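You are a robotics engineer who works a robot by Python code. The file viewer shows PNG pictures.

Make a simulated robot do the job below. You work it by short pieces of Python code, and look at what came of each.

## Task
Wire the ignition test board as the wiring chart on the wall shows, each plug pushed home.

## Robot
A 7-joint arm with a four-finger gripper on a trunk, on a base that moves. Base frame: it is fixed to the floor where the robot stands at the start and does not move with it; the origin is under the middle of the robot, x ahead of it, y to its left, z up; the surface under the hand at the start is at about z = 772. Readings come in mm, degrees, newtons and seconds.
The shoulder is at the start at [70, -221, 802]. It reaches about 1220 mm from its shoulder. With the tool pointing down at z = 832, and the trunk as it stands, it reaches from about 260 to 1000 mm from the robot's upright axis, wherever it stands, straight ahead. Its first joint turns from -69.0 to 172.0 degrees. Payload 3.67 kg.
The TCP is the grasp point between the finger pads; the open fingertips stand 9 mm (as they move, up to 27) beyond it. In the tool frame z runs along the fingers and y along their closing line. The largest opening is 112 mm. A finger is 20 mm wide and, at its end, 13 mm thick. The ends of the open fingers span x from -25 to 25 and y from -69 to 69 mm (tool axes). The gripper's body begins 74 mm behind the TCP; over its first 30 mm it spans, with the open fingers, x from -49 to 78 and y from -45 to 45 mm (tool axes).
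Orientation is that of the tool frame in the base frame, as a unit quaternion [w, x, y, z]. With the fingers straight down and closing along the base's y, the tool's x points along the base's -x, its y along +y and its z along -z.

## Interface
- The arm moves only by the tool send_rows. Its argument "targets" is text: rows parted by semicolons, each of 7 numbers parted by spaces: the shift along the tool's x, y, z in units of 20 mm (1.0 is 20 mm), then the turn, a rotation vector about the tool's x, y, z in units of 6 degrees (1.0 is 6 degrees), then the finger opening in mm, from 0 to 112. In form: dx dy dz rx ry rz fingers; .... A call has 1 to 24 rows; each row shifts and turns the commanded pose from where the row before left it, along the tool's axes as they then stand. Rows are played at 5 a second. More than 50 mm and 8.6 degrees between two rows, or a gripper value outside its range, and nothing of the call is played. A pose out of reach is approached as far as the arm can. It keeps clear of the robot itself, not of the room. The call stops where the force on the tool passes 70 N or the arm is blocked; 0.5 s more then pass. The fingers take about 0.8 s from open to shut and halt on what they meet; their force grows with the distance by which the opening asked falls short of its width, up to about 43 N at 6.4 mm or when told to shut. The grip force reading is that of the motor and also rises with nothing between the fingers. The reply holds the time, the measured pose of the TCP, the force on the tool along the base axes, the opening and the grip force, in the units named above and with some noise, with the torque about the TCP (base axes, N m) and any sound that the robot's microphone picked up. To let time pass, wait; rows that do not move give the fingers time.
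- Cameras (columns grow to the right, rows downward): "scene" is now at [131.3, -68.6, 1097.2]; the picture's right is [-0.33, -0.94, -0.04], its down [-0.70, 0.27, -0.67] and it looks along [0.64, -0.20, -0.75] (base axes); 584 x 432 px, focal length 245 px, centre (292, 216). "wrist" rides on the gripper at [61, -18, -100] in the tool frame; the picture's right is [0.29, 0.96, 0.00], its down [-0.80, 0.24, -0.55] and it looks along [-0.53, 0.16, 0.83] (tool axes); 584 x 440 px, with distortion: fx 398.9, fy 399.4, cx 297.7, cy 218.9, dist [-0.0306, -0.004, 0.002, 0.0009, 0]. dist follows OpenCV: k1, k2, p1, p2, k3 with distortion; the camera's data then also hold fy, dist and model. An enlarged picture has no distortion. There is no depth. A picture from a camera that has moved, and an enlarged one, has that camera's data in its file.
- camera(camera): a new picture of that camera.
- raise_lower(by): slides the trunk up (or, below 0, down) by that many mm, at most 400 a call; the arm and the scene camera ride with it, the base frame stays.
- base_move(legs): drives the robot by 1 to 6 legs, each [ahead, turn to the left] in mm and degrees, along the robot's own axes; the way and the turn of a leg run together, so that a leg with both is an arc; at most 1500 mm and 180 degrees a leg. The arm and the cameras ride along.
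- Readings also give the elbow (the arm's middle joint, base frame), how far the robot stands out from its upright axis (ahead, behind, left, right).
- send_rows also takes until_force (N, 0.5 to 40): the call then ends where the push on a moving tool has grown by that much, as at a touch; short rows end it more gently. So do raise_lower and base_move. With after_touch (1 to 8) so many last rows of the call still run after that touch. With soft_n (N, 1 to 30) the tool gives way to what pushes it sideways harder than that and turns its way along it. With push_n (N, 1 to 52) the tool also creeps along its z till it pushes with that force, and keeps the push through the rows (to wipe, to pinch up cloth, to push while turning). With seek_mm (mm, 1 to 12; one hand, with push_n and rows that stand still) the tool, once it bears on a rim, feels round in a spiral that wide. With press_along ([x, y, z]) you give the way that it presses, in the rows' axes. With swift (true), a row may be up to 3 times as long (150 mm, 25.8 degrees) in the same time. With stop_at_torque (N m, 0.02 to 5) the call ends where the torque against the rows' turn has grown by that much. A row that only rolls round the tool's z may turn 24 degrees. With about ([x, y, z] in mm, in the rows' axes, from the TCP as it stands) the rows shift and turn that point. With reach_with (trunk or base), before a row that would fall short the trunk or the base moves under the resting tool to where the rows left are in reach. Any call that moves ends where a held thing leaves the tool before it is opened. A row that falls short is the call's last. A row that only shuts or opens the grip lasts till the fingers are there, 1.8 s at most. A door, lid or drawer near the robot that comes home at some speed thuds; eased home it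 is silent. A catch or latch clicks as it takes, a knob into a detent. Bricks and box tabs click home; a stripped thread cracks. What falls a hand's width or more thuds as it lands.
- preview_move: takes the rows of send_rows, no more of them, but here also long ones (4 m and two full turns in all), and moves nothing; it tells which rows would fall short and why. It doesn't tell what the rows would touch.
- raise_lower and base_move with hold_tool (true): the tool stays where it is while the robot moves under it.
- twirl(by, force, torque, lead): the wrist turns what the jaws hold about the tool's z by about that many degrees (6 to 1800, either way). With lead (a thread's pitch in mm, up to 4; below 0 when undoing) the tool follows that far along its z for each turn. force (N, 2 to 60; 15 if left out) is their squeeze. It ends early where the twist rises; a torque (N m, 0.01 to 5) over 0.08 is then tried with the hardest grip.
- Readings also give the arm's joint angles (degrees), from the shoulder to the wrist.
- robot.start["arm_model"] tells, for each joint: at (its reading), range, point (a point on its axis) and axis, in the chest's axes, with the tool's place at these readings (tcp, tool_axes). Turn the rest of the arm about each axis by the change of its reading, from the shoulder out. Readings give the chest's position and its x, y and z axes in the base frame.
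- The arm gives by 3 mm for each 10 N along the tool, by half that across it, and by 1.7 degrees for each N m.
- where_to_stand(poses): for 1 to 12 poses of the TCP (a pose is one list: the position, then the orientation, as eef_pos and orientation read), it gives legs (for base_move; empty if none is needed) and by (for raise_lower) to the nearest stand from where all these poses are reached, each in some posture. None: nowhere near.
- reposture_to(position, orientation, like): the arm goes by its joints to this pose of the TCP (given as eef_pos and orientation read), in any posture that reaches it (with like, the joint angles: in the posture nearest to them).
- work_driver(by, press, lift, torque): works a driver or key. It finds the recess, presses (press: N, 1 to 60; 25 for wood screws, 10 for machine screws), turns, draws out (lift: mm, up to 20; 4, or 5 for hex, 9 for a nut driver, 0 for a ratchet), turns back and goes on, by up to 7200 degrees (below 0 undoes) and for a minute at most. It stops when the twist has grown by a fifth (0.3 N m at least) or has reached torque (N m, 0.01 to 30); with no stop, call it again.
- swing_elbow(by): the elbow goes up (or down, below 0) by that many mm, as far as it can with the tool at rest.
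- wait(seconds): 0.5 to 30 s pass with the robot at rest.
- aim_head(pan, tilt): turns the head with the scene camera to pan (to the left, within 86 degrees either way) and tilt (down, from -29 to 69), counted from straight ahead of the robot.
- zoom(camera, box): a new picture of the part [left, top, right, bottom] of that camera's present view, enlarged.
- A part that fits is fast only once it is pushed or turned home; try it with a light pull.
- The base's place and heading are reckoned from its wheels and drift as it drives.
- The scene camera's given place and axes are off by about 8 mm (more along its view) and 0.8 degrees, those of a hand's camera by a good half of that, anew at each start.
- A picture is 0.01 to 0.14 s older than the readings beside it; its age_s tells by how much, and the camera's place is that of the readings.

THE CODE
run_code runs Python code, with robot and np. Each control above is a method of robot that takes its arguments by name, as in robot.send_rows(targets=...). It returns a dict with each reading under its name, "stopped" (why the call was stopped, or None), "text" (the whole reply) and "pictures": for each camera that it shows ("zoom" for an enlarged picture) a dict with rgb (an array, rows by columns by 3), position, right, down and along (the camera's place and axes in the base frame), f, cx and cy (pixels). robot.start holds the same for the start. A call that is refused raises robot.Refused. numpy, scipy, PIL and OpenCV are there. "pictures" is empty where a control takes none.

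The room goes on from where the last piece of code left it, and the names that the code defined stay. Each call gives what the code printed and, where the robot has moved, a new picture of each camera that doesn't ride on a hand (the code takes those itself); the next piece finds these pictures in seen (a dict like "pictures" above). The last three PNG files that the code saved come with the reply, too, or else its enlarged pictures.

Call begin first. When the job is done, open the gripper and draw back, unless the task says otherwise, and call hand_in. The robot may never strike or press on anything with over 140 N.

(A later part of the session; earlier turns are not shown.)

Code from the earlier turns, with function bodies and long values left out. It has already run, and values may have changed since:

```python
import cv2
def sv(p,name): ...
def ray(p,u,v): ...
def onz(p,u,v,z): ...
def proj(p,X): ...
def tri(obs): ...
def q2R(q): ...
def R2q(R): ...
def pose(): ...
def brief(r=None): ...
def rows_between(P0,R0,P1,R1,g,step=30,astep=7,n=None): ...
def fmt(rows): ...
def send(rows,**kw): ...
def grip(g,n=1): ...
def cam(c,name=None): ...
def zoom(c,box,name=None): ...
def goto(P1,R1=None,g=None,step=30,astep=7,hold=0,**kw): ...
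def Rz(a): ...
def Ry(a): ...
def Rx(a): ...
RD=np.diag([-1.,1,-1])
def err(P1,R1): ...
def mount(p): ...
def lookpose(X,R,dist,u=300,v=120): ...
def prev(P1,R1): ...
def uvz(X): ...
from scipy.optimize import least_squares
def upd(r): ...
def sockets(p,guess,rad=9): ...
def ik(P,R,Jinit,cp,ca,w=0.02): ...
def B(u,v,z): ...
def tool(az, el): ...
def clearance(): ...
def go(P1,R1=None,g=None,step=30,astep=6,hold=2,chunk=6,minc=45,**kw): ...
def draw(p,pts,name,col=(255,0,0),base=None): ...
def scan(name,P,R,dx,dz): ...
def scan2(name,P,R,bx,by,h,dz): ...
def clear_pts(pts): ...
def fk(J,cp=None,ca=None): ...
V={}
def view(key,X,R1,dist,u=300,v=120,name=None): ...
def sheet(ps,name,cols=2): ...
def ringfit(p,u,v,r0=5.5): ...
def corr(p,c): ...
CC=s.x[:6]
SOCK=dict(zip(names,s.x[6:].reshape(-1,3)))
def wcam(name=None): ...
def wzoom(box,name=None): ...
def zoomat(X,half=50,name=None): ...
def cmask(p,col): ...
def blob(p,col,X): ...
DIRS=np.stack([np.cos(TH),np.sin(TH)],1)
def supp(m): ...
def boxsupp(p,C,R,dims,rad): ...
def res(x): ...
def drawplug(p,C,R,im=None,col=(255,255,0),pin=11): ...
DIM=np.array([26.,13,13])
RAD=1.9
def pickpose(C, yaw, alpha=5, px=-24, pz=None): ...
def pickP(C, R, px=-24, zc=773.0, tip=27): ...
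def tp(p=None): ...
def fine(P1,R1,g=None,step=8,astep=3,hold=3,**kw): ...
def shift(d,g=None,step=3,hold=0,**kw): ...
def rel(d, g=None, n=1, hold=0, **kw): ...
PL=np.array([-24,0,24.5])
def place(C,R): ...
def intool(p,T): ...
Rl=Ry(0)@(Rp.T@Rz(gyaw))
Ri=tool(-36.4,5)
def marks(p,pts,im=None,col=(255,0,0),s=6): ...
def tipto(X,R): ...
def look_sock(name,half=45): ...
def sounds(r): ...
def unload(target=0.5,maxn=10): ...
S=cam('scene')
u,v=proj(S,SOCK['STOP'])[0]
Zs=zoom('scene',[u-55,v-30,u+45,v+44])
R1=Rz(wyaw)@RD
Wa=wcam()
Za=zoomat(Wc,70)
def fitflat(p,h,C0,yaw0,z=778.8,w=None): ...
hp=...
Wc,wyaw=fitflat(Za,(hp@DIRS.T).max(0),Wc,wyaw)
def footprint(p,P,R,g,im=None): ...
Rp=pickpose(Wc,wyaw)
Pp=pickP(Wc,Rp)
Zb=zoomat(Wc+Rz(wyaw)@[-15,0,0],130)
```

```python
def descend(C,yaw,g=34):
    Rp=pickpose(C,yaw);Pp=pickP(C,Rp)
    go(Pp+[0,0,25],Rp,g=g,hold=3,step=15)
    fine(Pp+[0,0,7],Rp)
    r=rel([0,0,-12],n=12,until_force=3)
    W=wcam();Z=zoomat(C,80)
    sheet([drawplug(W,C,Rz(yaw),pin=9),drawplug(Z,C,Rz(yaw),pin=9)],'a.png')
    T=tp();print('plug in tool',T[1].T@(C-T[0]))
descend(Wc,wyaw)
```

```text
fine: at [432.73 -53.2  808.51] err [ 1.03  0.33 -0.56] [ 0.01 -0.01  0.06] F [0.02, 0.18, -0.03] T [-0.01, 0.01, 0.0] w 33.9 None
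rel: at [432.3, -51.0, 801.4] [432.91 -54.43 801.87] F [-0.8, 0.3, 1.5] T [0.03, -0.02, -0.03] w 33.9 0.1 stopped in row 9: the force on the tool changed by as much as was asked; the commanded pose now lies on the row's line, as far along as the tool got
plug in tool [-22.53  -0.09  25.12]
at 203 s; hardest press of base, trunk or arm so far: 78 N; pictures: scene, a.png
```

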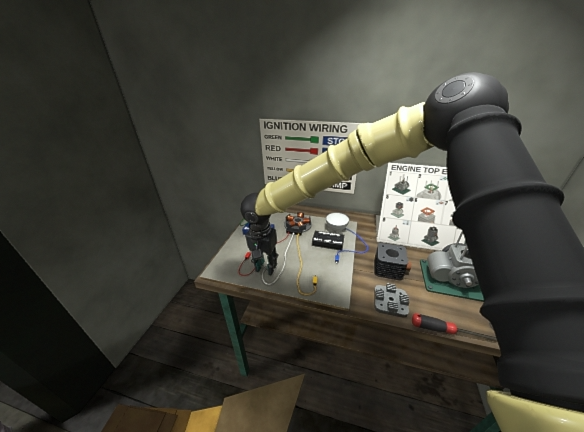

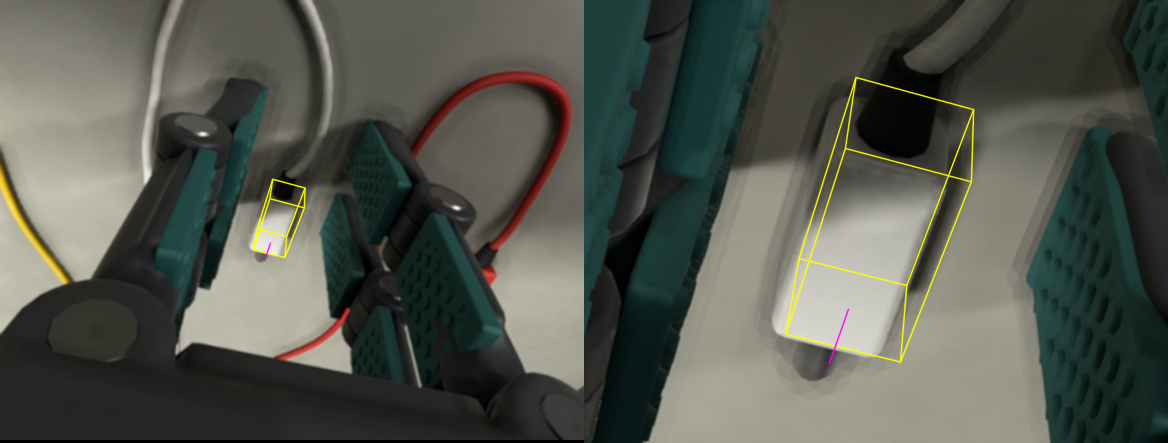

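```python
def closelift():
    rel([0,0,0.5])
    r=send([[0,0,0,0,0,0,g] for g in (28,22,18,14,10,6,6,6)]);brief()
    rel([0,0,25],n=4,hold=2)
    Z=wzoom([215,155,335,245+30]);Z=wzoom([220,185,330,268])
    return intool(Z,tp())
Zt=closelift()
sheet([drawplug(Zt,PL,Rl,pin=9),wcam()],'a.png')
```

```text
rel: at [432.3, -52.2, 801.7] [432.3  -52.46 801.41] F [-0.3, -0.2, 0.4] T [0.01, 0.04, -0.02] w 33.9 0.0 None
t 206.5 pos [432.4, -52.3, 801.8] q [0.04, 0.346, 0.937, -0.014] F [-0.2, 0.6, -0.2] T [-0.01, 0.0, -0.03] w 13.4 ff 38.1 stop None
   J [120.8, 16.3, 45.6, 101.1, -67.6, -54.6, 95.7] elbow [141.9, -330.3, 1288.2]
rel: at [433.7, -51.6, 826.7] [432.78 -52.95 827.39] F [0.28, -0.02, 0.18] T [-0.05, 0.01, 0.01] w 13.4 37.5 None
at 208 s; hardest press of base, trunk or arm so far: 78 N; pictures: scene, a.png
```

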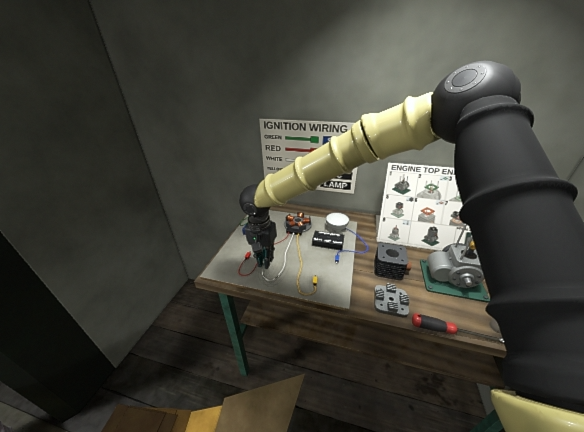

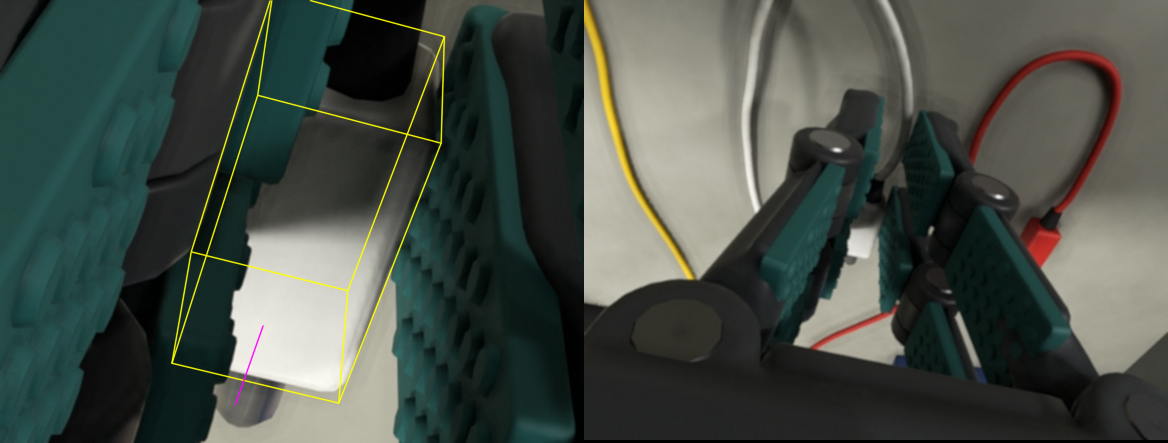

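```python
PL=np.array([-25.3,0.6,24.6]);TIP=PL+Rl[:,0]*22.3
Rr=Rz(50)@RD;go(place(B(420,215,865),Rr),Rr,step=15,astep=7);brief()
W1_=wcam()
Rr=tool(-36.4,85);go(place(B(440,240,890),Rr),Rr,step=15,astep=7);brief()
W2_=wcam()
Rr=tool(-36.4,40);go(place(B(480,275,885),Rr),Rr,step=15,astep=5);brief();print(clearance())
W3_=wcam()
S=cam('scene');u,v=proj(S,B(480,240,800))[0];Zs=zoom('scene',[u-60,v-45,u+60,v+44])
sheet([W1_,W2_,W3_,Zs],'a.png')
```

```text
t 212.1 pos [452.5, -76.9, 889.6] q [0.003, -0.423, 0.906, 0.004] F [-1.0, 0.6, -1.2] T [0.0, 0.02, -0.02] w 13.4 ff 37.7 stop None
   J [116.0, 25.3, 60.9, 95.9, -67.1, -71.4, -1.1] elbow [124.5, -400.3, 1252.1]
t 216.3 pos [516.8, -59.3, 917.9] q [0.014, 0.95, -0.309, 0.041] F [0.6, 0.1, 0.3] T [0.0, -0.01, -0.04] w 13.4 ff 37.6 stop None
   J [110.7, 21.7, 69.5, 86.7, -75.0, -78.9, -95.3] elbow [158.0, -374.5, 1214.0]
t 219.4 pos [549.5, -37.9, 919.8] q [0.133, 0.862, -0.283, 0.398] F [-0.6, -0.3, 0.7] T [0.01, 0.01, 0.01] w 13.4 ff 37.4 stop None
   J [118.3, 11.7, 56.1, 98.8, -114.5, -76.4, -64.2] elbow [173.1, -291.2, 1278.5]
(239, 'fore-table')
at 219 s; hardest press of base, trunk or arm so far: 78 N; pictures: scene, a.png
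```

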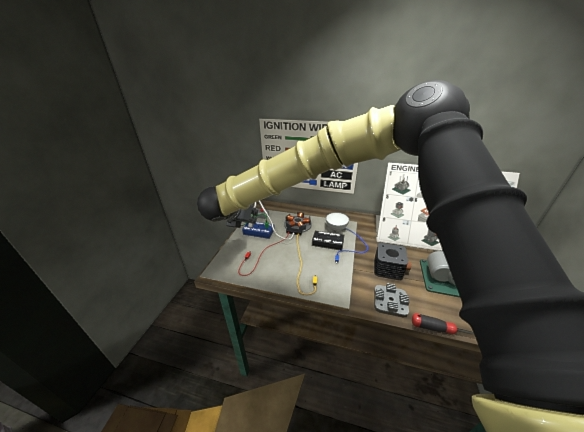

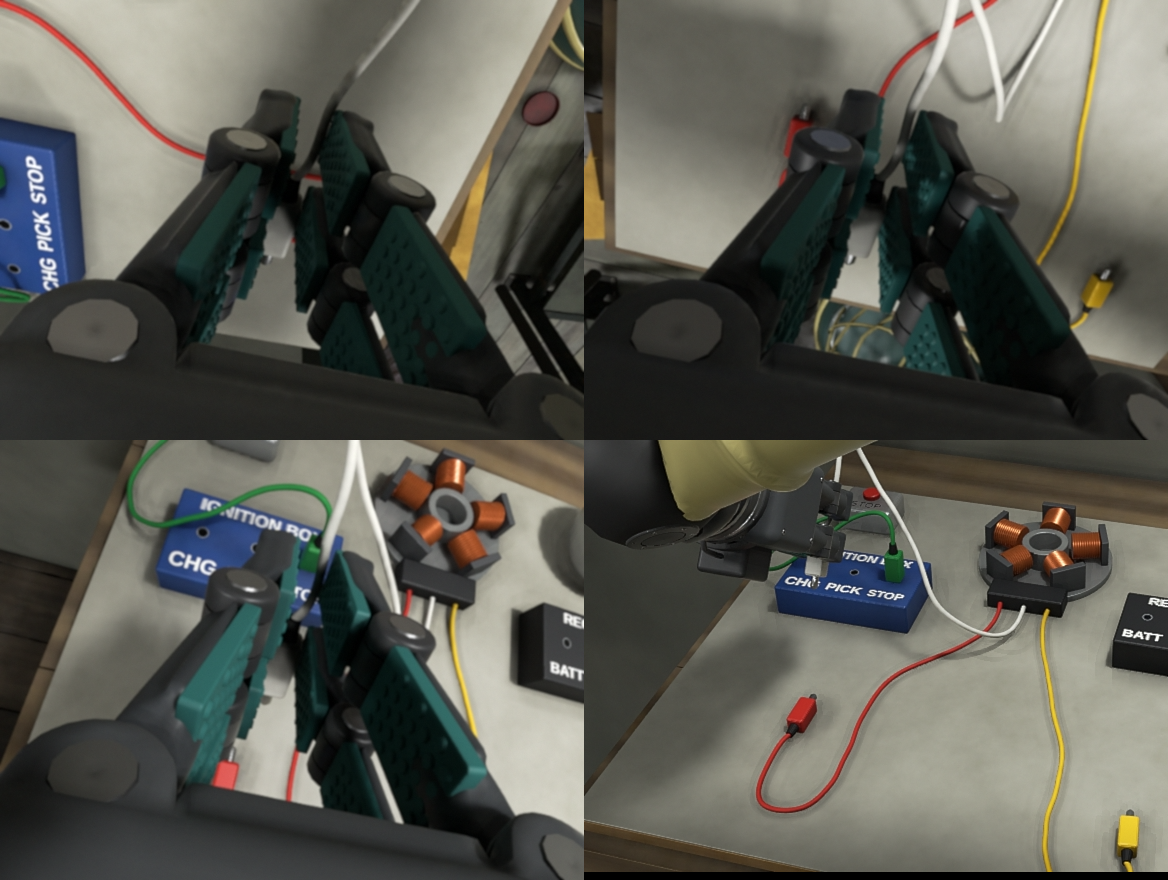

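```python
Ub=np.array([np.cos(np.radians(-36.4)),np.sin(np.radians(-36.4)),0]);Vb=np.array([-Ub[1],Ub[0],0])
X=SOCK['PICK']
go(tipto(X-45*Ub+[0,0,35],Ri),Ri,step=12,astep=4,minc=30);brief()
fine(tipto(X-35*Ub+[0,0,8],Ri),Ri)
W1_=wcam()
fine(tipto(X-12*Ub+[0,0,7],Ri),Ri,step=4,until_force=4)
W2_=wcam()
S=cam('scene');u,v=proj(S,B(520,260,800))[0];Zs=zoom('scene',[u-60,v-55,u+60,v+34])
Zb,ib=look_sock('PICK',55)
sheet([W1_,W2_,ib,Zs],'a.png')
```

```text
t 222.3 pos [591.1, -42.8, 886.0] q [0.211, 0.702, -0.232, 0.639] F [-0.2, -0.5, 0.3] T [0.0, 0.03, 0.01] w 13.4 ff 37.2 stop None
   J [114.1, -0.4, 41.6, 95.4, -142.0, -90.6, -43.6] elbow [211.4, -196.0, 1239.6]
fine: at [597.8  -49.38 859.16] err [ 1.37 -1.35  0.91] [ 0.25 -0.1  -0.06] F [-0.2, 0.2, -0.14] T [0.0, -0.05, -0.04] w 13.4 None
fine: at [615.22 -60.81 856.02] err [ 0.28  0.86 -1.23] [-0.24  0.12  0.1 ] F [0.14, -0.19, -0.58] T [0.02, 0.03, -0.02] w 13.4 None
tip [632.73 -74.71 806.39] rel sock (u,v,z) [-12.21   1.18   5.79] axis [-0. -0. -1.]
at 226 s; hardest press of base, trunk or arm so far: 78 N; pictures: scene, a.png
```

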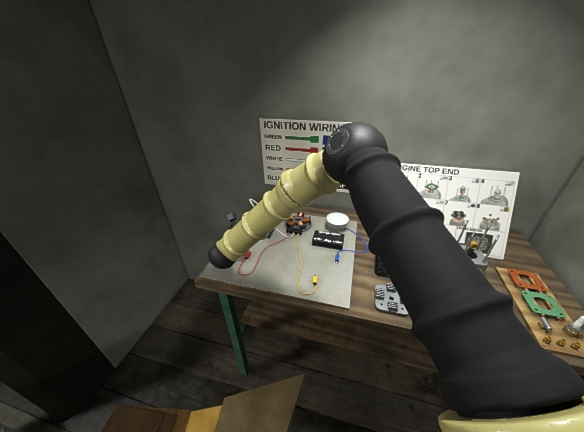

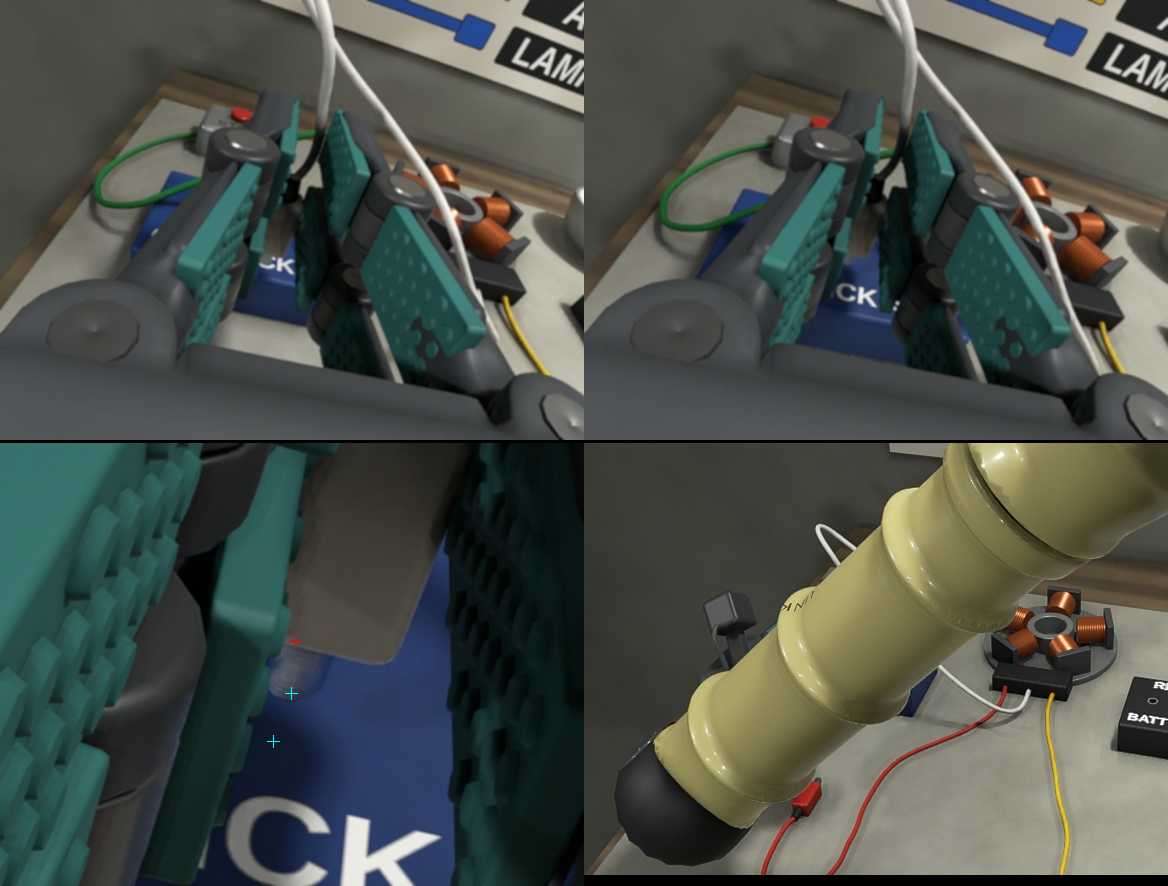

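```python
fine(tipto(X-0.6*Ub+[0,0,7],Ri),Ri,step=3,until_force=4)
Zb,ib=look_sock('PICK',45)
sheet([ib,wcam()],'a.png')
```

```text
fine: at [623.01 -68.48 856.99] err [-1.11 -0.04 -0.26] [-0.25  0.15 -0.04] F [-0.25, -0.08, 0.1] T [0.0, -0.01, -0.01] w 13.4 None
tip [640.46 -82.43 807.36] rel sock (u,v,z) [-1.49 -0.9   6.76] axis [-0. -0. -1.]
at 227 s; hardest press of base, trunk or arm so far: 78 N; pictures: scene, a.png
```

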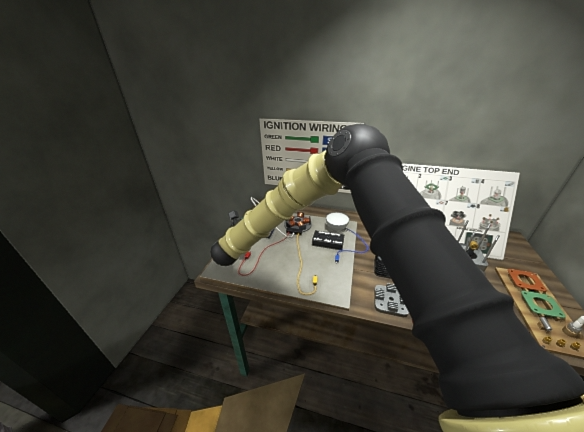

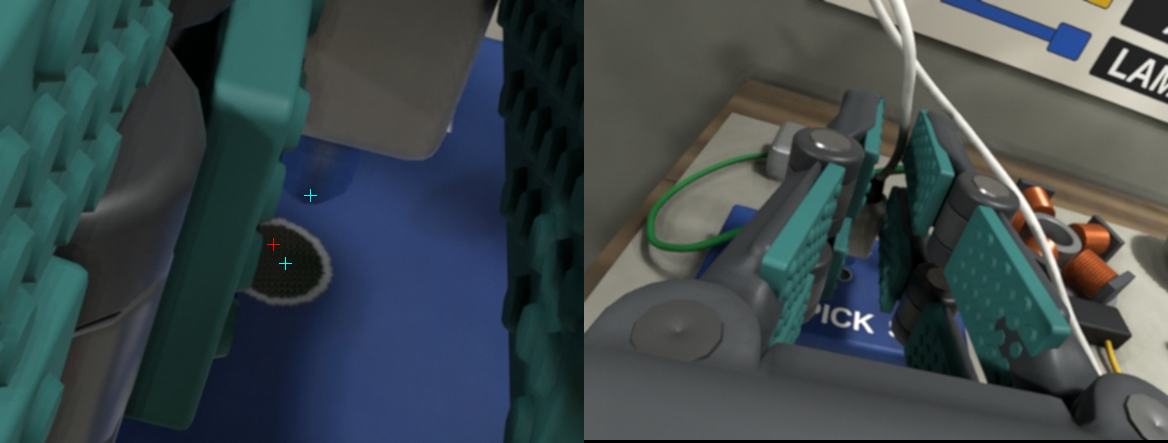

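```python
def enter(name):
    r=rel([0,0,-14],n=14,until_force=5)
    r=rel([0,0,0],hold=3)
    Zb,ib=look_sock(name);return ib
def pushhome(name,fmax=20,n=16):
    heard=[]
    for i in range(n):
        r=rel([0,0,-1.5],n=2,hold=2);heard+=sounds(r)
        if sounds(r): print(sounds(r))
        F=np.array(r['mean force'])
        if np.linalg.norm(F)>fmax or np.linalg.norm(F[:2])>7: break
    Zb,ib=look_sock(name);return ib,heard
rel(0.25*Vb+[0,0,-2.5],hold=1)
i1=enter('PICK')
sheet([i1,wcam()],'a.png')
```

```text
rel: at [624.1, -67.9, 855.4] [623.53 -69.01 856.05] F [-0.2, 0.0, -0.8] T [-0.02, -0.01, 0.02] w 13.4 37.6 None
rel: at [623.3, -66.6, 846.7] [624.11 -69.43 846.42] F [-0.7, -0.7, 2.0] T [-0.07, -0.04, -0.03] w 13.4 37.9 stopped in row 13: the force on the tool changed by as much as was asked; the commanded pose now lies on the row's line, as far along as the tool got
rel: at [623.1, -66.6, 846.7] [623.74 -68.89 846.59] F [1.35, -0.45, 1.3] T [-0.02, -0.16, 0.03] w 13.4 37.3 None
tip [641.75 -83.03 797.21] rel sock (u,v,z) [-0.09 -0.68 -3.39] axis [ 0.01 -0.01 -1.  ]
at 232 s; hardest press of base, trunk or arm so far: 78 N; pictures: scene, a.png
```

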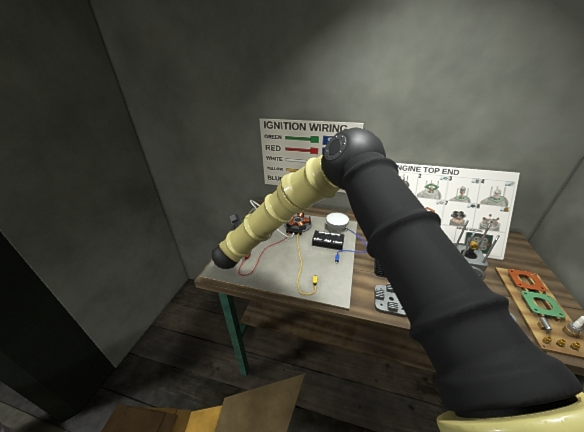

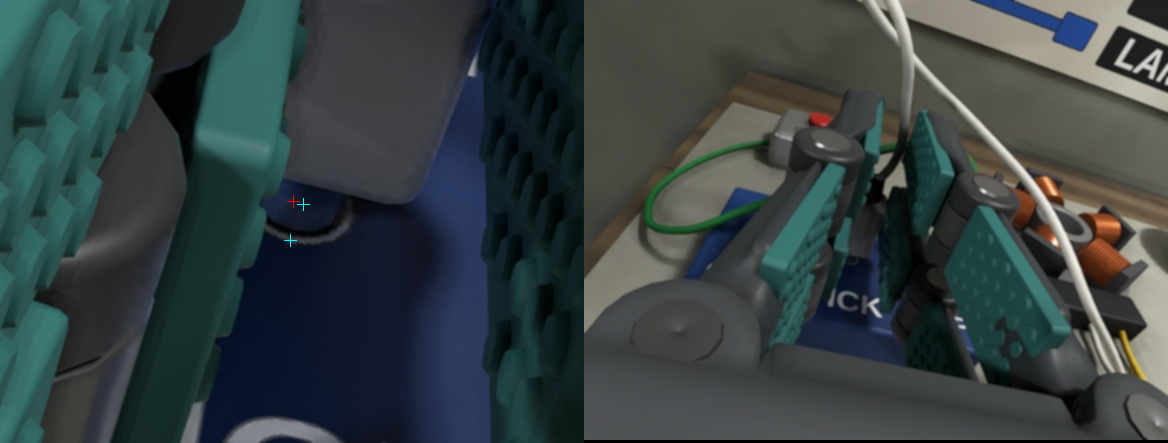

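```python
i1,h=pushhome('PICK');print(h)
sheet([i1,wcam()],'a.png')
```

```text
rel: at [623.1, -66.6, 846.6] [623.78 -68.87 846.62] F [0.37, 0.1, 3.98] T [-0.06, -0.1, 0.0] w 13.4 38.2 None
rel: at [623.7, -66.2, 845.0] [622.76 -69.26 845.09] F [-0.25, -0.12, 5.54] T [-0.11, -0.1, -0.01] w 13.4 37.8 None
rel: at [623.7, -66.3, 844.5] [622.76 -69.42 844.64] F [-0.02, -0.23, 6.94] T [-0.11, -0.17, -0.02] w 13.4 37.9 None
rel: at [624.1, -68.0, 843.9] [625.15 -69.15 845.25] F [-0.52, -0.89, 8.74] T [-0.16, -0.17, -0.02] w 13.4 37.3 None
rel: at [625.0, -67.3, 843.8] [623.46 -68.89 843.51] F [-0.75, -0.68, 10.55] T [-0.13, -0.23, -0.03] w 13.4 37.9 None
rel: at [624.9, -67.3, 843.6] [623.37 -68.84 843.26] F [0.06, 0.07, 12.32] T [-0.16, -0.23, -0.01] w 13.4 37.6 None
rel: at [623.2, -68.0, 839.8] [623.48 -68.2  840.74] F [-0.02, -0.12, 8.59] T [-0.07, -0.16, -0.03] w 13.4 38.2 None
['heard: snap']
rel: at [624.0, -68.8, 840.0] [622.85 -68.37 838.89] F [0.12, -0.01, 10.4] T [-0.11, -0.17, 0.03] w 13.4 37.8 None
rel: at [623.9, -68.7, 839.9] [622.74 -68.35 838.85] F [0.32, 0.16, 13.06] T [-0.18, -0.19, 0.01] w 13.4 37.8 None
rel: at [623.9, -68.7, 839.9] [624.82 -68.86 838.94] F [-3.01, 0.78, 17.62] T [-0.18, -0.15, 0.02] w 13.4 37.6 None
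rel: at [623.9, -68.6, 839.8] [624.77 -68.84 838.88] F [-3.52, 0.48, 19.81] T [-0.15, -0.19, 0.0] w 13.4 37.2 None
tip [643.16 -83.19 789.7 ] rel sock (u,v,z) [  1.18  -0.02 -10.9 ] axis [ 0.02 -0.01 -1.  ]
['heard: snap']
at 242 s; hardest press of base, trunk or arm so far: 78 N; pictures: scene, a.png
```

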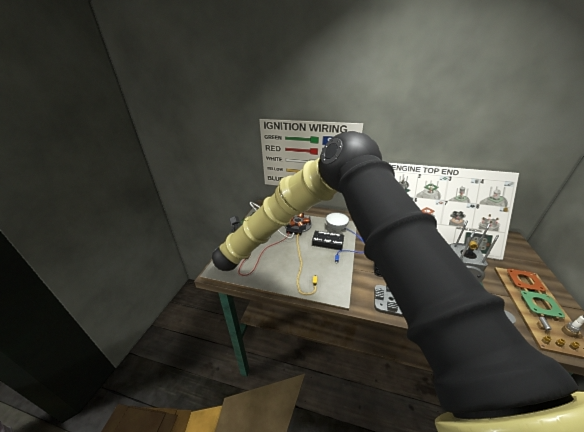

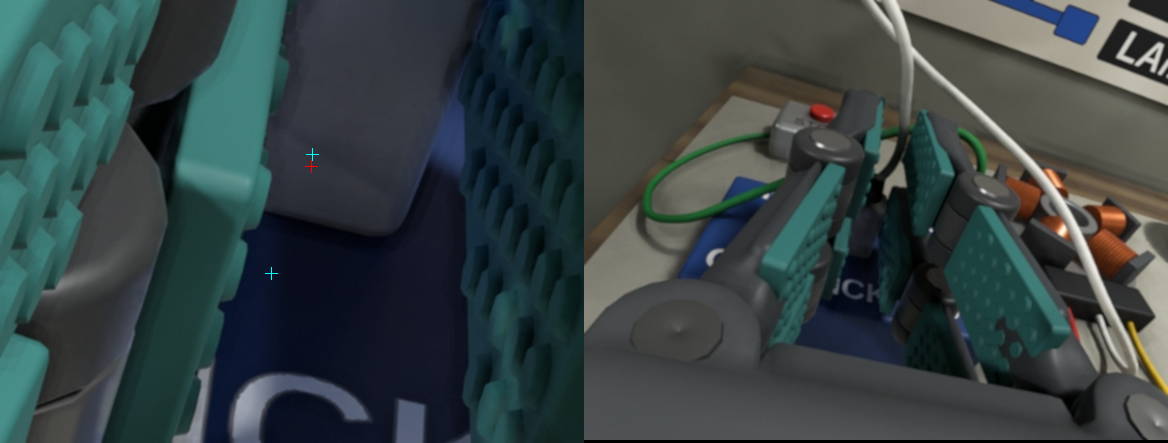

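```python
def release(name,Ud,g=22):
    unload(0.3)
    r=send([[0,0,0,0,0,0,x] for x in (12,16,g,g)]);brief()
    r=rel(-35*Ud+[0,0,3],n=7,hold=1,until_force=4)
    if r['stopped']: return
    rel(-25*Ud+[0,0,20],n=4,hold=1,g=60,until_force=4)
    W=wcam();Z=zoomat(SOCK[name]+[0,0,13],75)
    sheet([W,Z],'a.png')
release('PICK',Ub)
```

```text
rel: at [624.1, -68.7, 839.9] [623.24 -70.13 839.14] F [-2.44, 0.16, 12.48] T [-0.16, -0.11, -0.03] w 13.4 37.7 None
[]
rel: at [624.3, -68.8, 840.1] [623.67 -68.92 839.37] F [-2.39, 0.06, 5.41] T [-0.07, -0.03, -0.05] w 13.4 37.6 None
[]
rel: at [624.3, -68.9, 840.1] [623.9  -70.42 838.9 ] F [0.13, -0.3, 1.77] T [-0.04, -0.03, -0.02] w 13.4 37.5 None
[]
rel: at [624.3, -68.9, 840.2] [623.89 -70.41 838.98] F [-0.33, 0.23, 1.0] T [0.0, -0.05, -0.01] w 13.4 38.4 None
[]
rel: at [624.3, -68.9, 840.2] [623.9  -70.4  838.98] F [-0.25, -0.17, 1.37] T [0.0, -0.04, -0.02] w 13.4 37.8 None
[]
rel: at [624.4, -69.0, 840.2] [624.14 -69.48 839.2 ] F [-0.12, 0.09, -2.06] T [0.05, 0.02, -0.01] w 13.4 38.3 None
[]
t 249.9 pos [624.9, -67.3, 839.5] q [0.212, 0.7, -0.232, 0.642] F [-0.5, 0.1, 1.0] T [0.0, 0.04, -0.05] w 21.9 ff 0.0 stop None
   J [109.9, -1.0, 38.4, 89.1, -144.6, -87.1, -42.7] elbow [227.4, -194.3, 1200.8]
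rel: at [595.5, -46.6, 843.0] [595.51 -47.36 843.44] F [1.1, 0.1, 0.7] T [-0.02, 0.02, -0.05] w 21.9 0.0 None
rel: at [576.0, -32.1, 862.1] [576.19 -33.7  862.87] F [-0.1, -0.1, -0.2] T [-0.01, 0.02, 0.01] w 59.7 0.0 None
at 253 s; hardest press of base, trunk or arm so far: 78 N; pictures: scene, a.png
```

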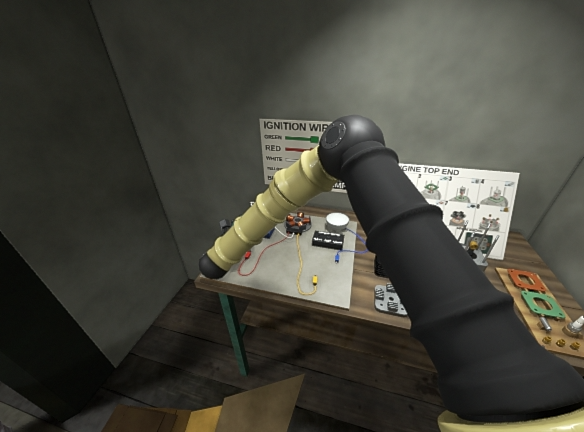

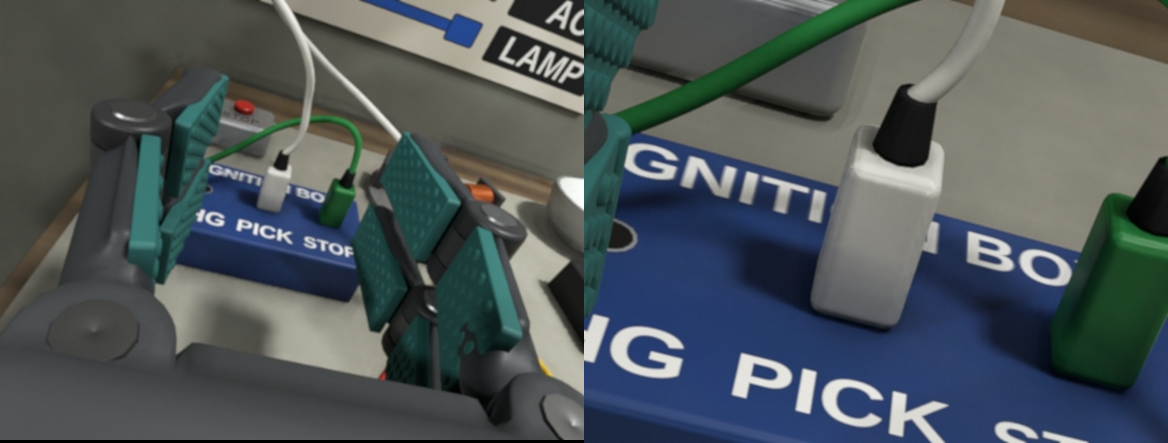

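```python
go(B(430,300,920),tool(-36.4,15),step=15,astep=5)
go(B(400,290,930),tool(-36.4,75),step=20,astep=6,g=80)
W1_=wcam()
Rc_=np.array([511,-8,779.]);ryaw=-35
go(B(400,285,900),Rz(55)@RD,astep=8)
R1=Rz(ryaw)@RD
go(lookpose(Rc_,R1,190,300,130),R1,hold=3,astep=8);print(pose()[0],clearance())
Wa=wcam();Za=zoomat(Rc_,70)
S=cam('scene');u,v=proj(S,B(520,230,820))[0];Zs=zoom('scene',[u-60,v-50,u+60,v+39])
sheet([W1_,Zs,Wa,Za],'a.png')
```

```text
[507.6  -8.1 858.4] (227, 'fore-boardthings')
at 265 s; hardest press of base, trunk or arm so far: 78 N; pictures: scene, a.png
```

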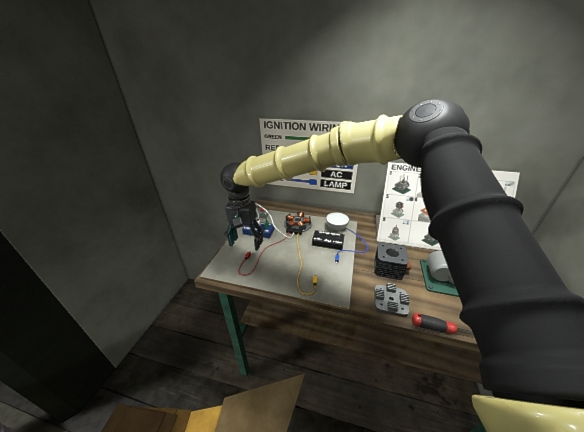

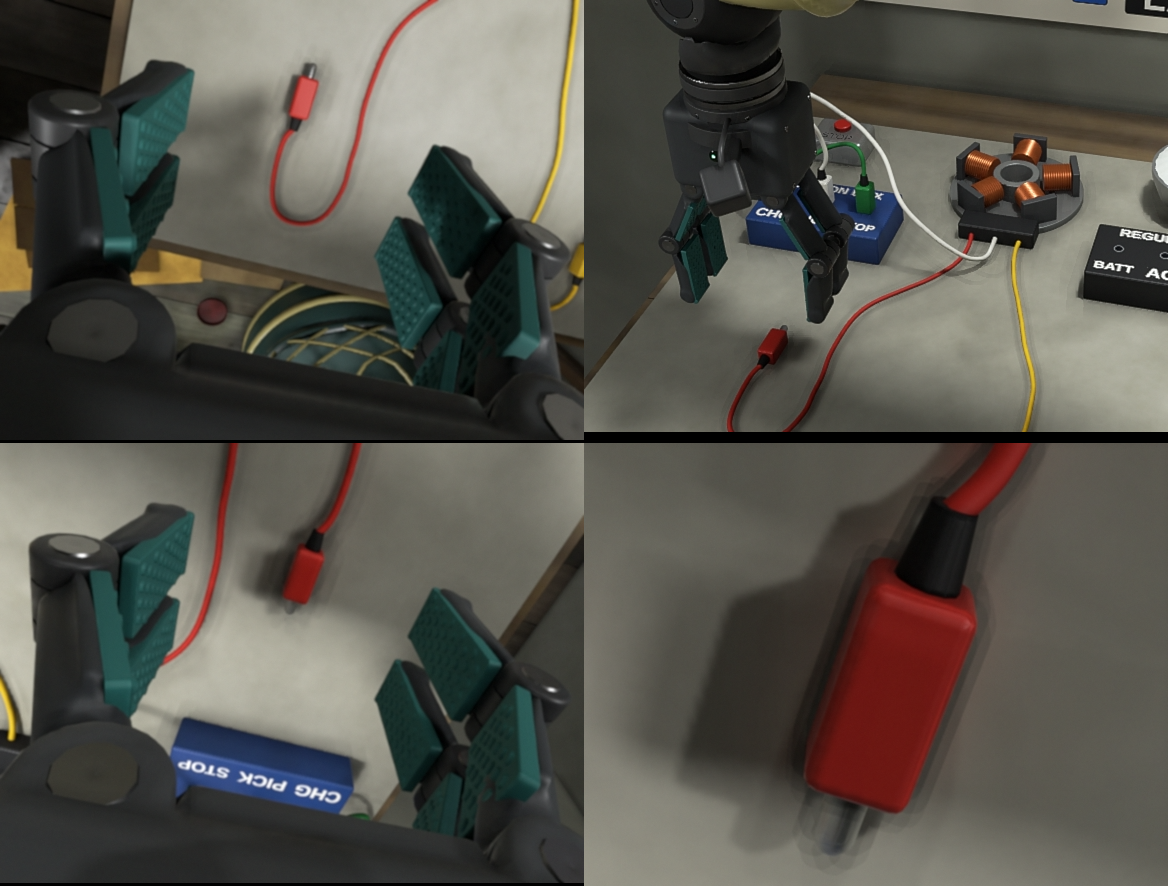

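```python
Rc_,ryaw=fitflat(Za,supp(blob(Za,'red',Rc_)),Rc_,ryaw)
Rp=pickpose(Rc_,ryaw);Pp=pickP(Rc_,Rp);print(Pp)
Zb=zoomat(Rc_+Rz(ryaw)@[-15,0,0],130)
sheet([drawplug(Za,Rc_,Rz(ryaw),pin=9),footprint(Zb,Pp,Rp,34)],'b.png')
```

```text
fit [513.99  -7.66 -37.3 ] rms 0.3406886236707778
[493.21   8.18 802.08]
at 265 s; hardest press of base, trunk or arm so far: 78 N; pictures: b.png
```

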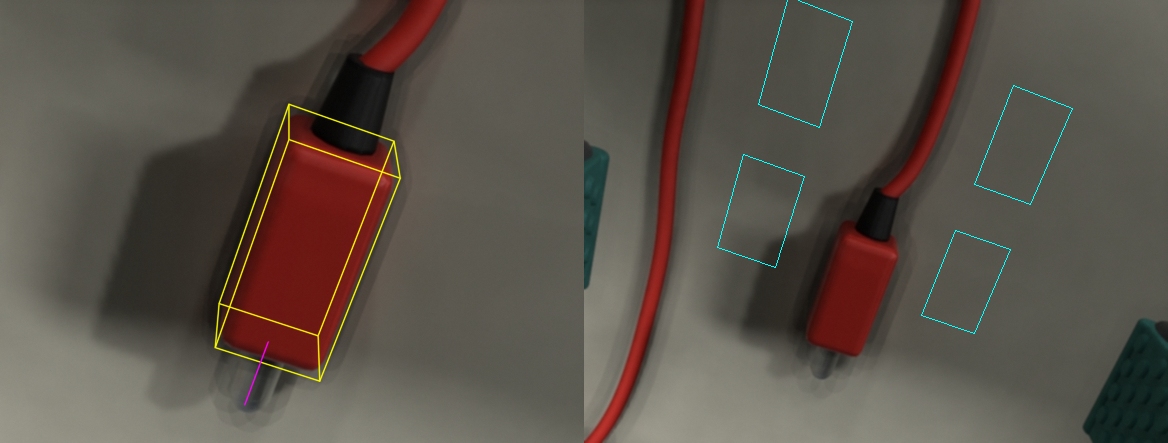

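```python
descend(Rc_,ryaw)
```

```text
fine: at [494.17   7.94 807.52] err [ 0.96 -0.24 -1.56] [-0.05  0.01  0.08] F [0.07, 0.21, 0.32] T [0.01, 0.02, 0.01] w 33.6 None
rel: at [493.3, 8.6, 800.9] [494.34   8.05 801.8 ] F [-0.4, -0.2, 1.6] T [0.05, 0.0, -0.02] w 33.6 0.0 stopped in row 10: the force on the tool changed by as much as was asked; the commanded pose now lies on the row's line, as far along as the tool got
plug in tool [-23.05  -0.6   25.1 ]
at 270 s; hardest press of base, trunk or arm so far: 78 N; pictures: scene, a.png
```

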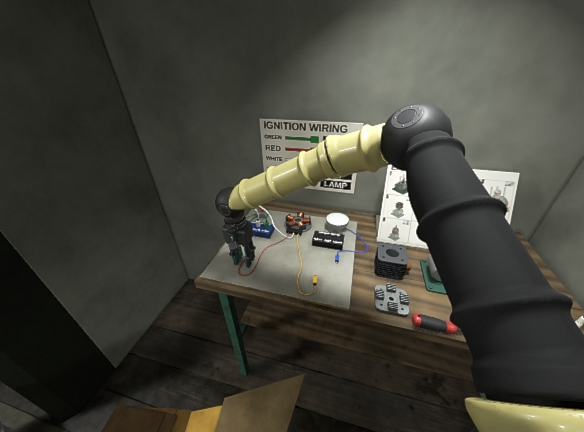

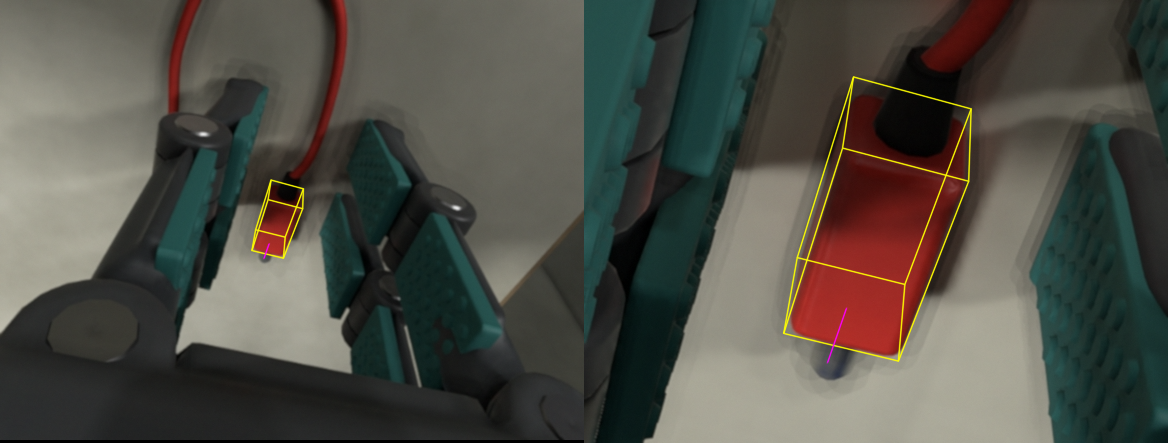

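```python
Zt=closelift()
sheet([drawplug(Zt,PL,Rl,pin=9),wcam()],'a.png')
```

```text
rel: at [493.3, 8.6, 800.9] [494.35   8.04 801.81] F [0.1, 0.6, 0.4] T [0.03, 0.03, -0.02] w 33.6 0.2 None
t 272.9 pos [493.2, 8.2, 803.1] q [0.04, 0.319, 0.947, -0.014] F [0.7, -0.7, 0.5] T [0.01, 0.02, -0.02] w 13.6 ff 36.9 stop None
   J [114.4, 11.1, 52.4, 89.8, -67.7, -60.5, 91.2] elbow [185.2, -287.8, 1244.5]
rel: at [494.1, 9.3, 825.8] [494.27   8.75 827.42] F [-0.05, -0.44, 0.01] T [0.0, 0.01, 0.0] w 13.6 37.6 None
at 274 s; hardest press of base, trunk or arm so far: 78 N; pictures: scene, a.png
```

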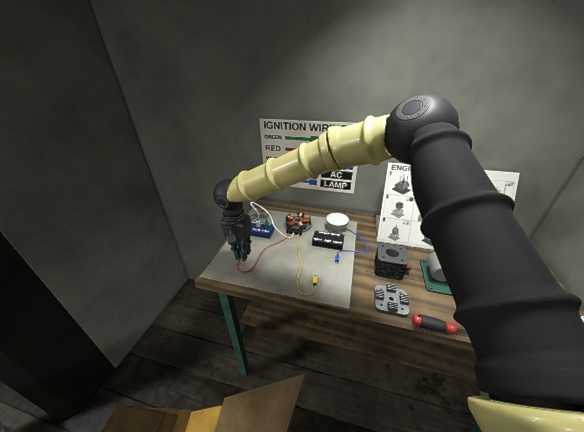

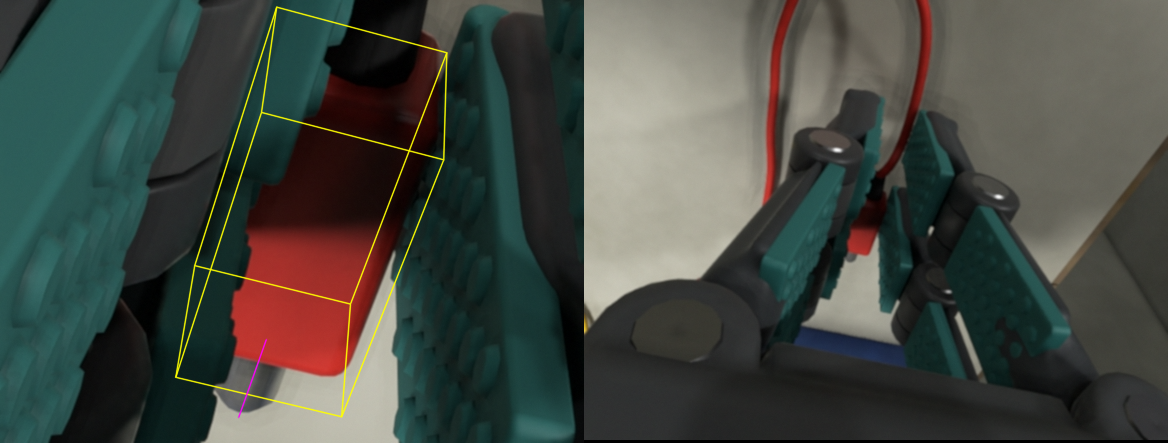

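```python
PL=np.array([-24.6,0.6,25.2]);TIP=PL+Rl[:,0]*22.3
Rr=Rz(50)@RD;go(place(B(415,290,860),Rr),Rr,step=15,astep=7);brief()
Rr=tool(-36.4,85);go(place(B(410,305,880),Rr),Rr,step=15,astep=7);brief()
W2_=wcam()
Rr=tool(-36.4,40);go(place(B(460,325,875),Rr),Rr,step=15,astep=5);brief();print(clearance())
W3_=wcam()
S=cam('scene');u,v=proj(S,B(500,260,820))[0];Zs=zoom('scene',[u-60,v-50,u+60,v+39])
X=SOCK['CHG']
print(prev(tipto(X+[0,0,-10],Ri),Ri))
go(tipto(X-55*Ub+[0,0,35],Ri),Ri,step=12,astep=4,minc=30);brief()
sheet([W2_,W3_,Zs,wcam()],'a.png')
```

```text
t 278.1 pos [490.7, -10.9, 882.5] q [-0.001, -0.421, 0.907, 0.002] F [0.0, -0.5, 0.0] T [0.0, 0.0, 0.02] w 13.6 ff 37.0 stop None
   J [111.3, 18.5, 65.7, 88.2, -68.3, -74.6, 0.7] elbow [166.7, -351.8, 1218.1]
t 282.5 pos [527.7, 8.7, 907.6] q [0.011, 0.949, -0.313, 0.041] F [0.0, -0.2, 0.2] T [0.01, -0.02, 0.02] w 13.6 ff 37.3 stop None
   J [107.4, 16.0, 73.5, 83.1, -76.7, -80.6, -91.4] elbow [186.9, -327.2, 1192.3]
t 285.4 pos [560.4, 16.6, 910.2] q [0.133, 0.86, -0.285, 0.402] F [0.6, 0.0, 0.3] T [0.01, 0.01, 0.02] w 13.6 ff 37.2 stop None
   J [115.8, 6.8, 58.2, 94.6, -114.2, -78.6, -63.4] elbow [189.3, -251.3, 1259.5]
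(229, 'fore-table')
every row is in reach
t 288.0 pos [600.4, -5.4, 886.2] q [0.213, 0.699, -0.228, 0.643] F [-0.1, 0.0, 0.2] T [0.0, 0.0, 0.01] w 13.6 ff 37.4 stop None
   J [113.2, -3.8, 42.4, 91.9, -140.5, -91.2, -44.7] elbow [218.6, -163.2, 1231.8]
at 288 s; hardest press of base, trunk or arm so far: 78 N; pictures: scene, a.png
```

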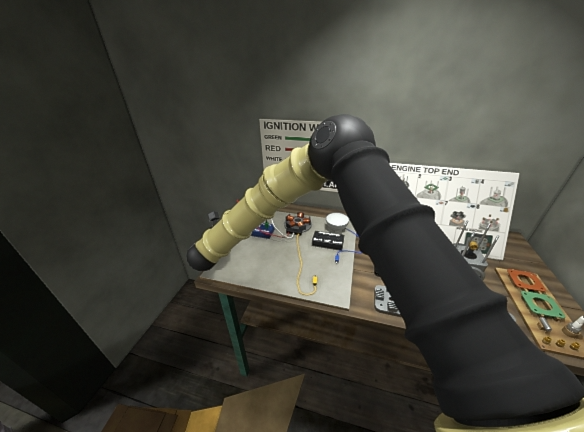

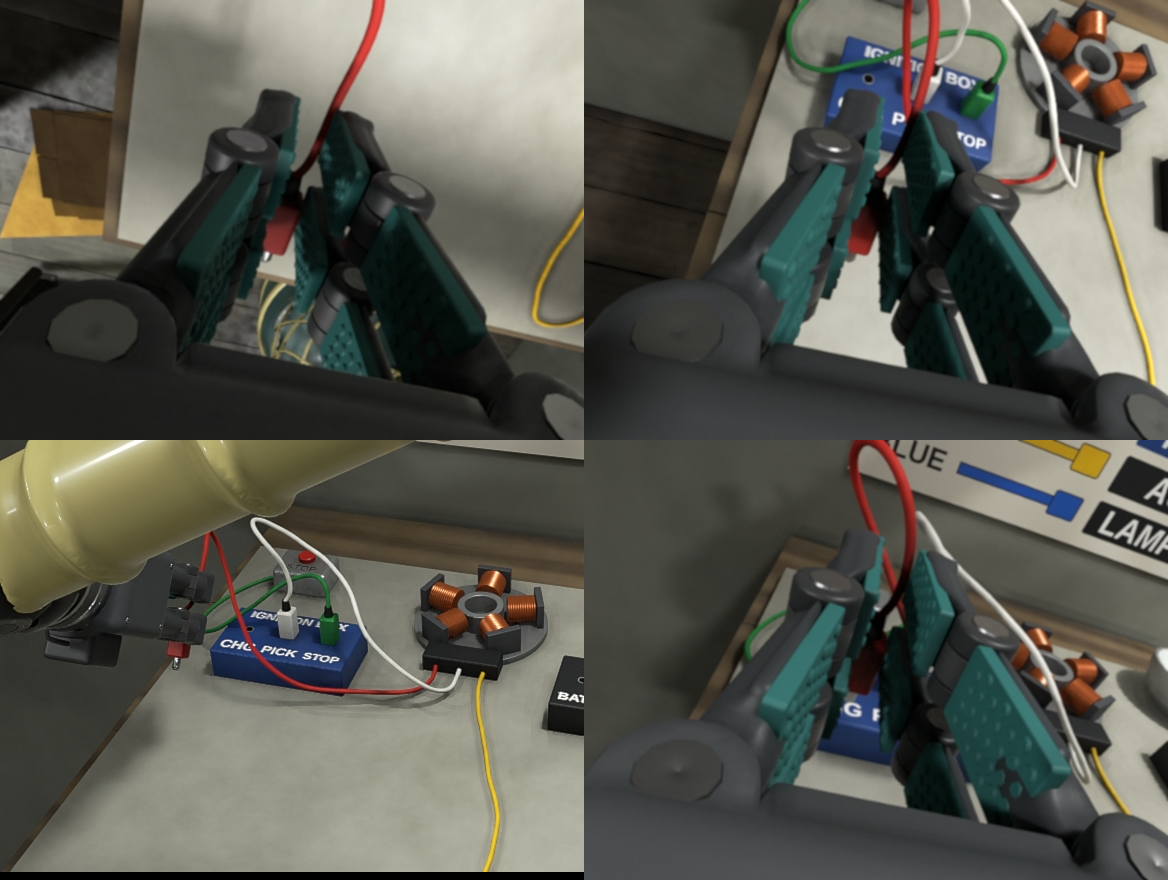

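```python
fine(tipto(X-35*Ub+[0,0,7],Ri),Ri,until_force=4)
W1_=wcam()
fine(tipto(X-12*Ub+[0,0,6],Ri),Ri,step=4,until_force=4)
W2_=wcam()
fine(tipto(X-0.5*Ub+[0,0,6],Ri),Ri,step=3,until_force=4)
Zb,ib=look_sock('CHG',45)
sheet([W1_,W2_,ib,wcam()],'a.png')
```

```text
fine: at [618.36 -18.58 857.31] err [ 0.93 -0.11  0.71] [ 0.04 -0.18 -0.09] F [0.07, -0.11, -0.06] T [0.0, 0.0, -0.02] w 13.6 None
fine: at [635.32 -32.2  854.76] err [-0.61 -0.07 -0.85] [ 0.2   0.4  -0.19] F [0.06, -0.19, -0.37] T [-0.02, -0.01, 0.01] w 13.6 None
fine: at [645.32 -38.41 855.51] err [ 0.12  0.54 -0.1 ] [-0.01 -0.13 -0.16] F [0.07, -0.13, -0.25] T [0.0, 0.02, -0.01] w 13.6 None
tip [663.51 -52.57 806.55] rel sock (u,v,z) [-0.61  0.54  5.95] axis [ 0. -0. -1.]
at 294 s; hardest press of base, trunk or arm so far: 78 N; pictures: scene, a.png
```

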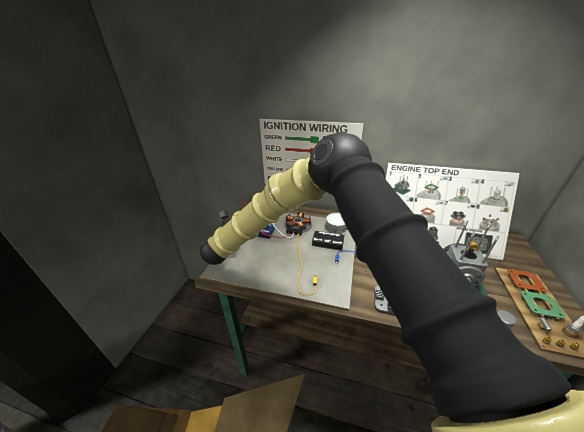

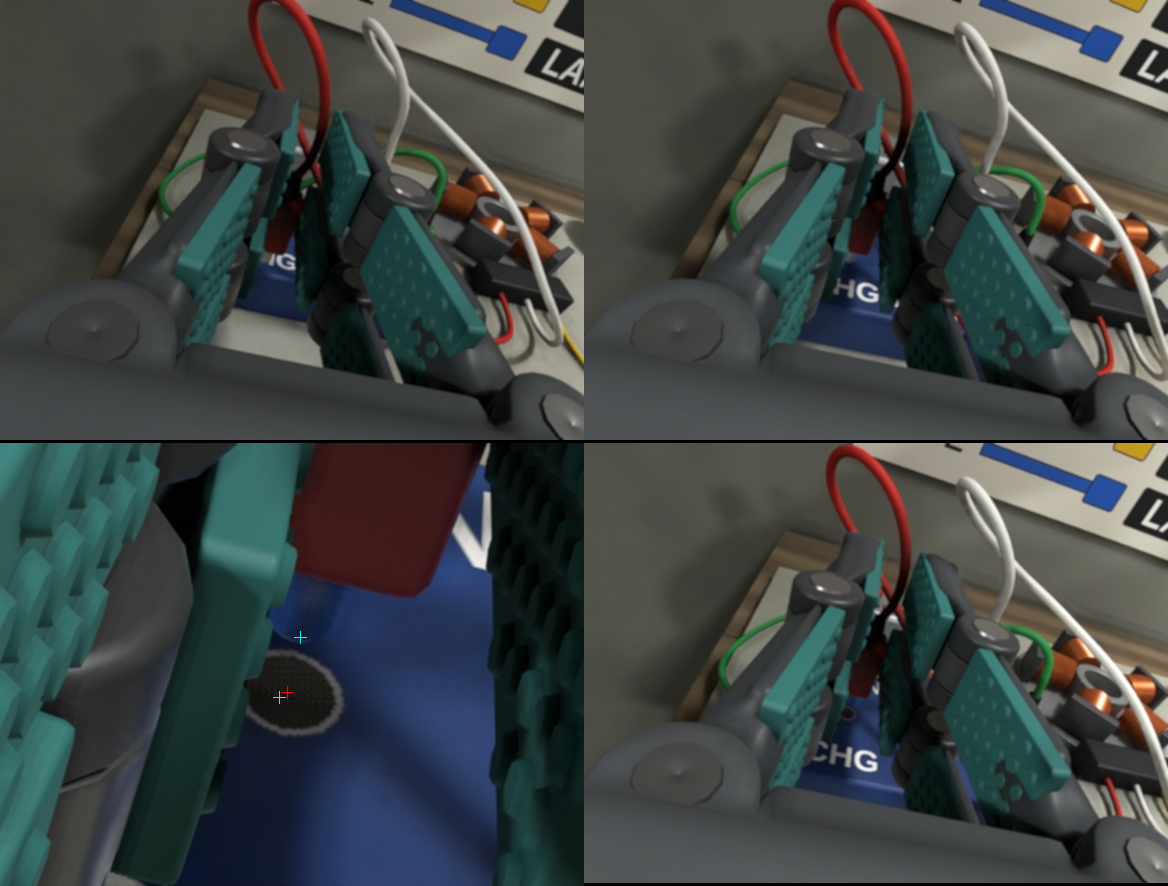

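```python
rel(0.4*Ub-0.8*Vb+[0,0,-2],hold=1)
i1=enter('CHG')
sheet([i1,wcam()],'a.png')
```

```text
rel: at [645.2, -38.5, 853.4] [646.04 -39.14 854.47] F [-0.1, 0.0, -0.3] T [0.0, 0.01, -0.02] w 13.6 37.3 None
rel: at [645.4, -37.7, 848.6] [645.58 -39.96 847.45] F [-2.1, -0.2, 1.4] T [-0.03, 0.07, -0.05] w 13.6 37.6 stopped in row 7: the force on the tool changed by as much as was asked; the commanded pose now lies on the row's line, as far along as the tool got
rel: at [645.4, -37.7, 848.6] [645.66 -39.99 847.45] F [-2.32, -1.03, 1.45] T [-0.07, 0.08, -0.08] w 13.6 36.9 None
tip [663.69 -54.26 798.46] rel sock (u,v,z) [ 0.48 -0.76 -2.14] axis [-0. -0. -1.]
at 297 s; hardest press of base, trunk or arm so far: 78 N; pictures: scene, a.png
```

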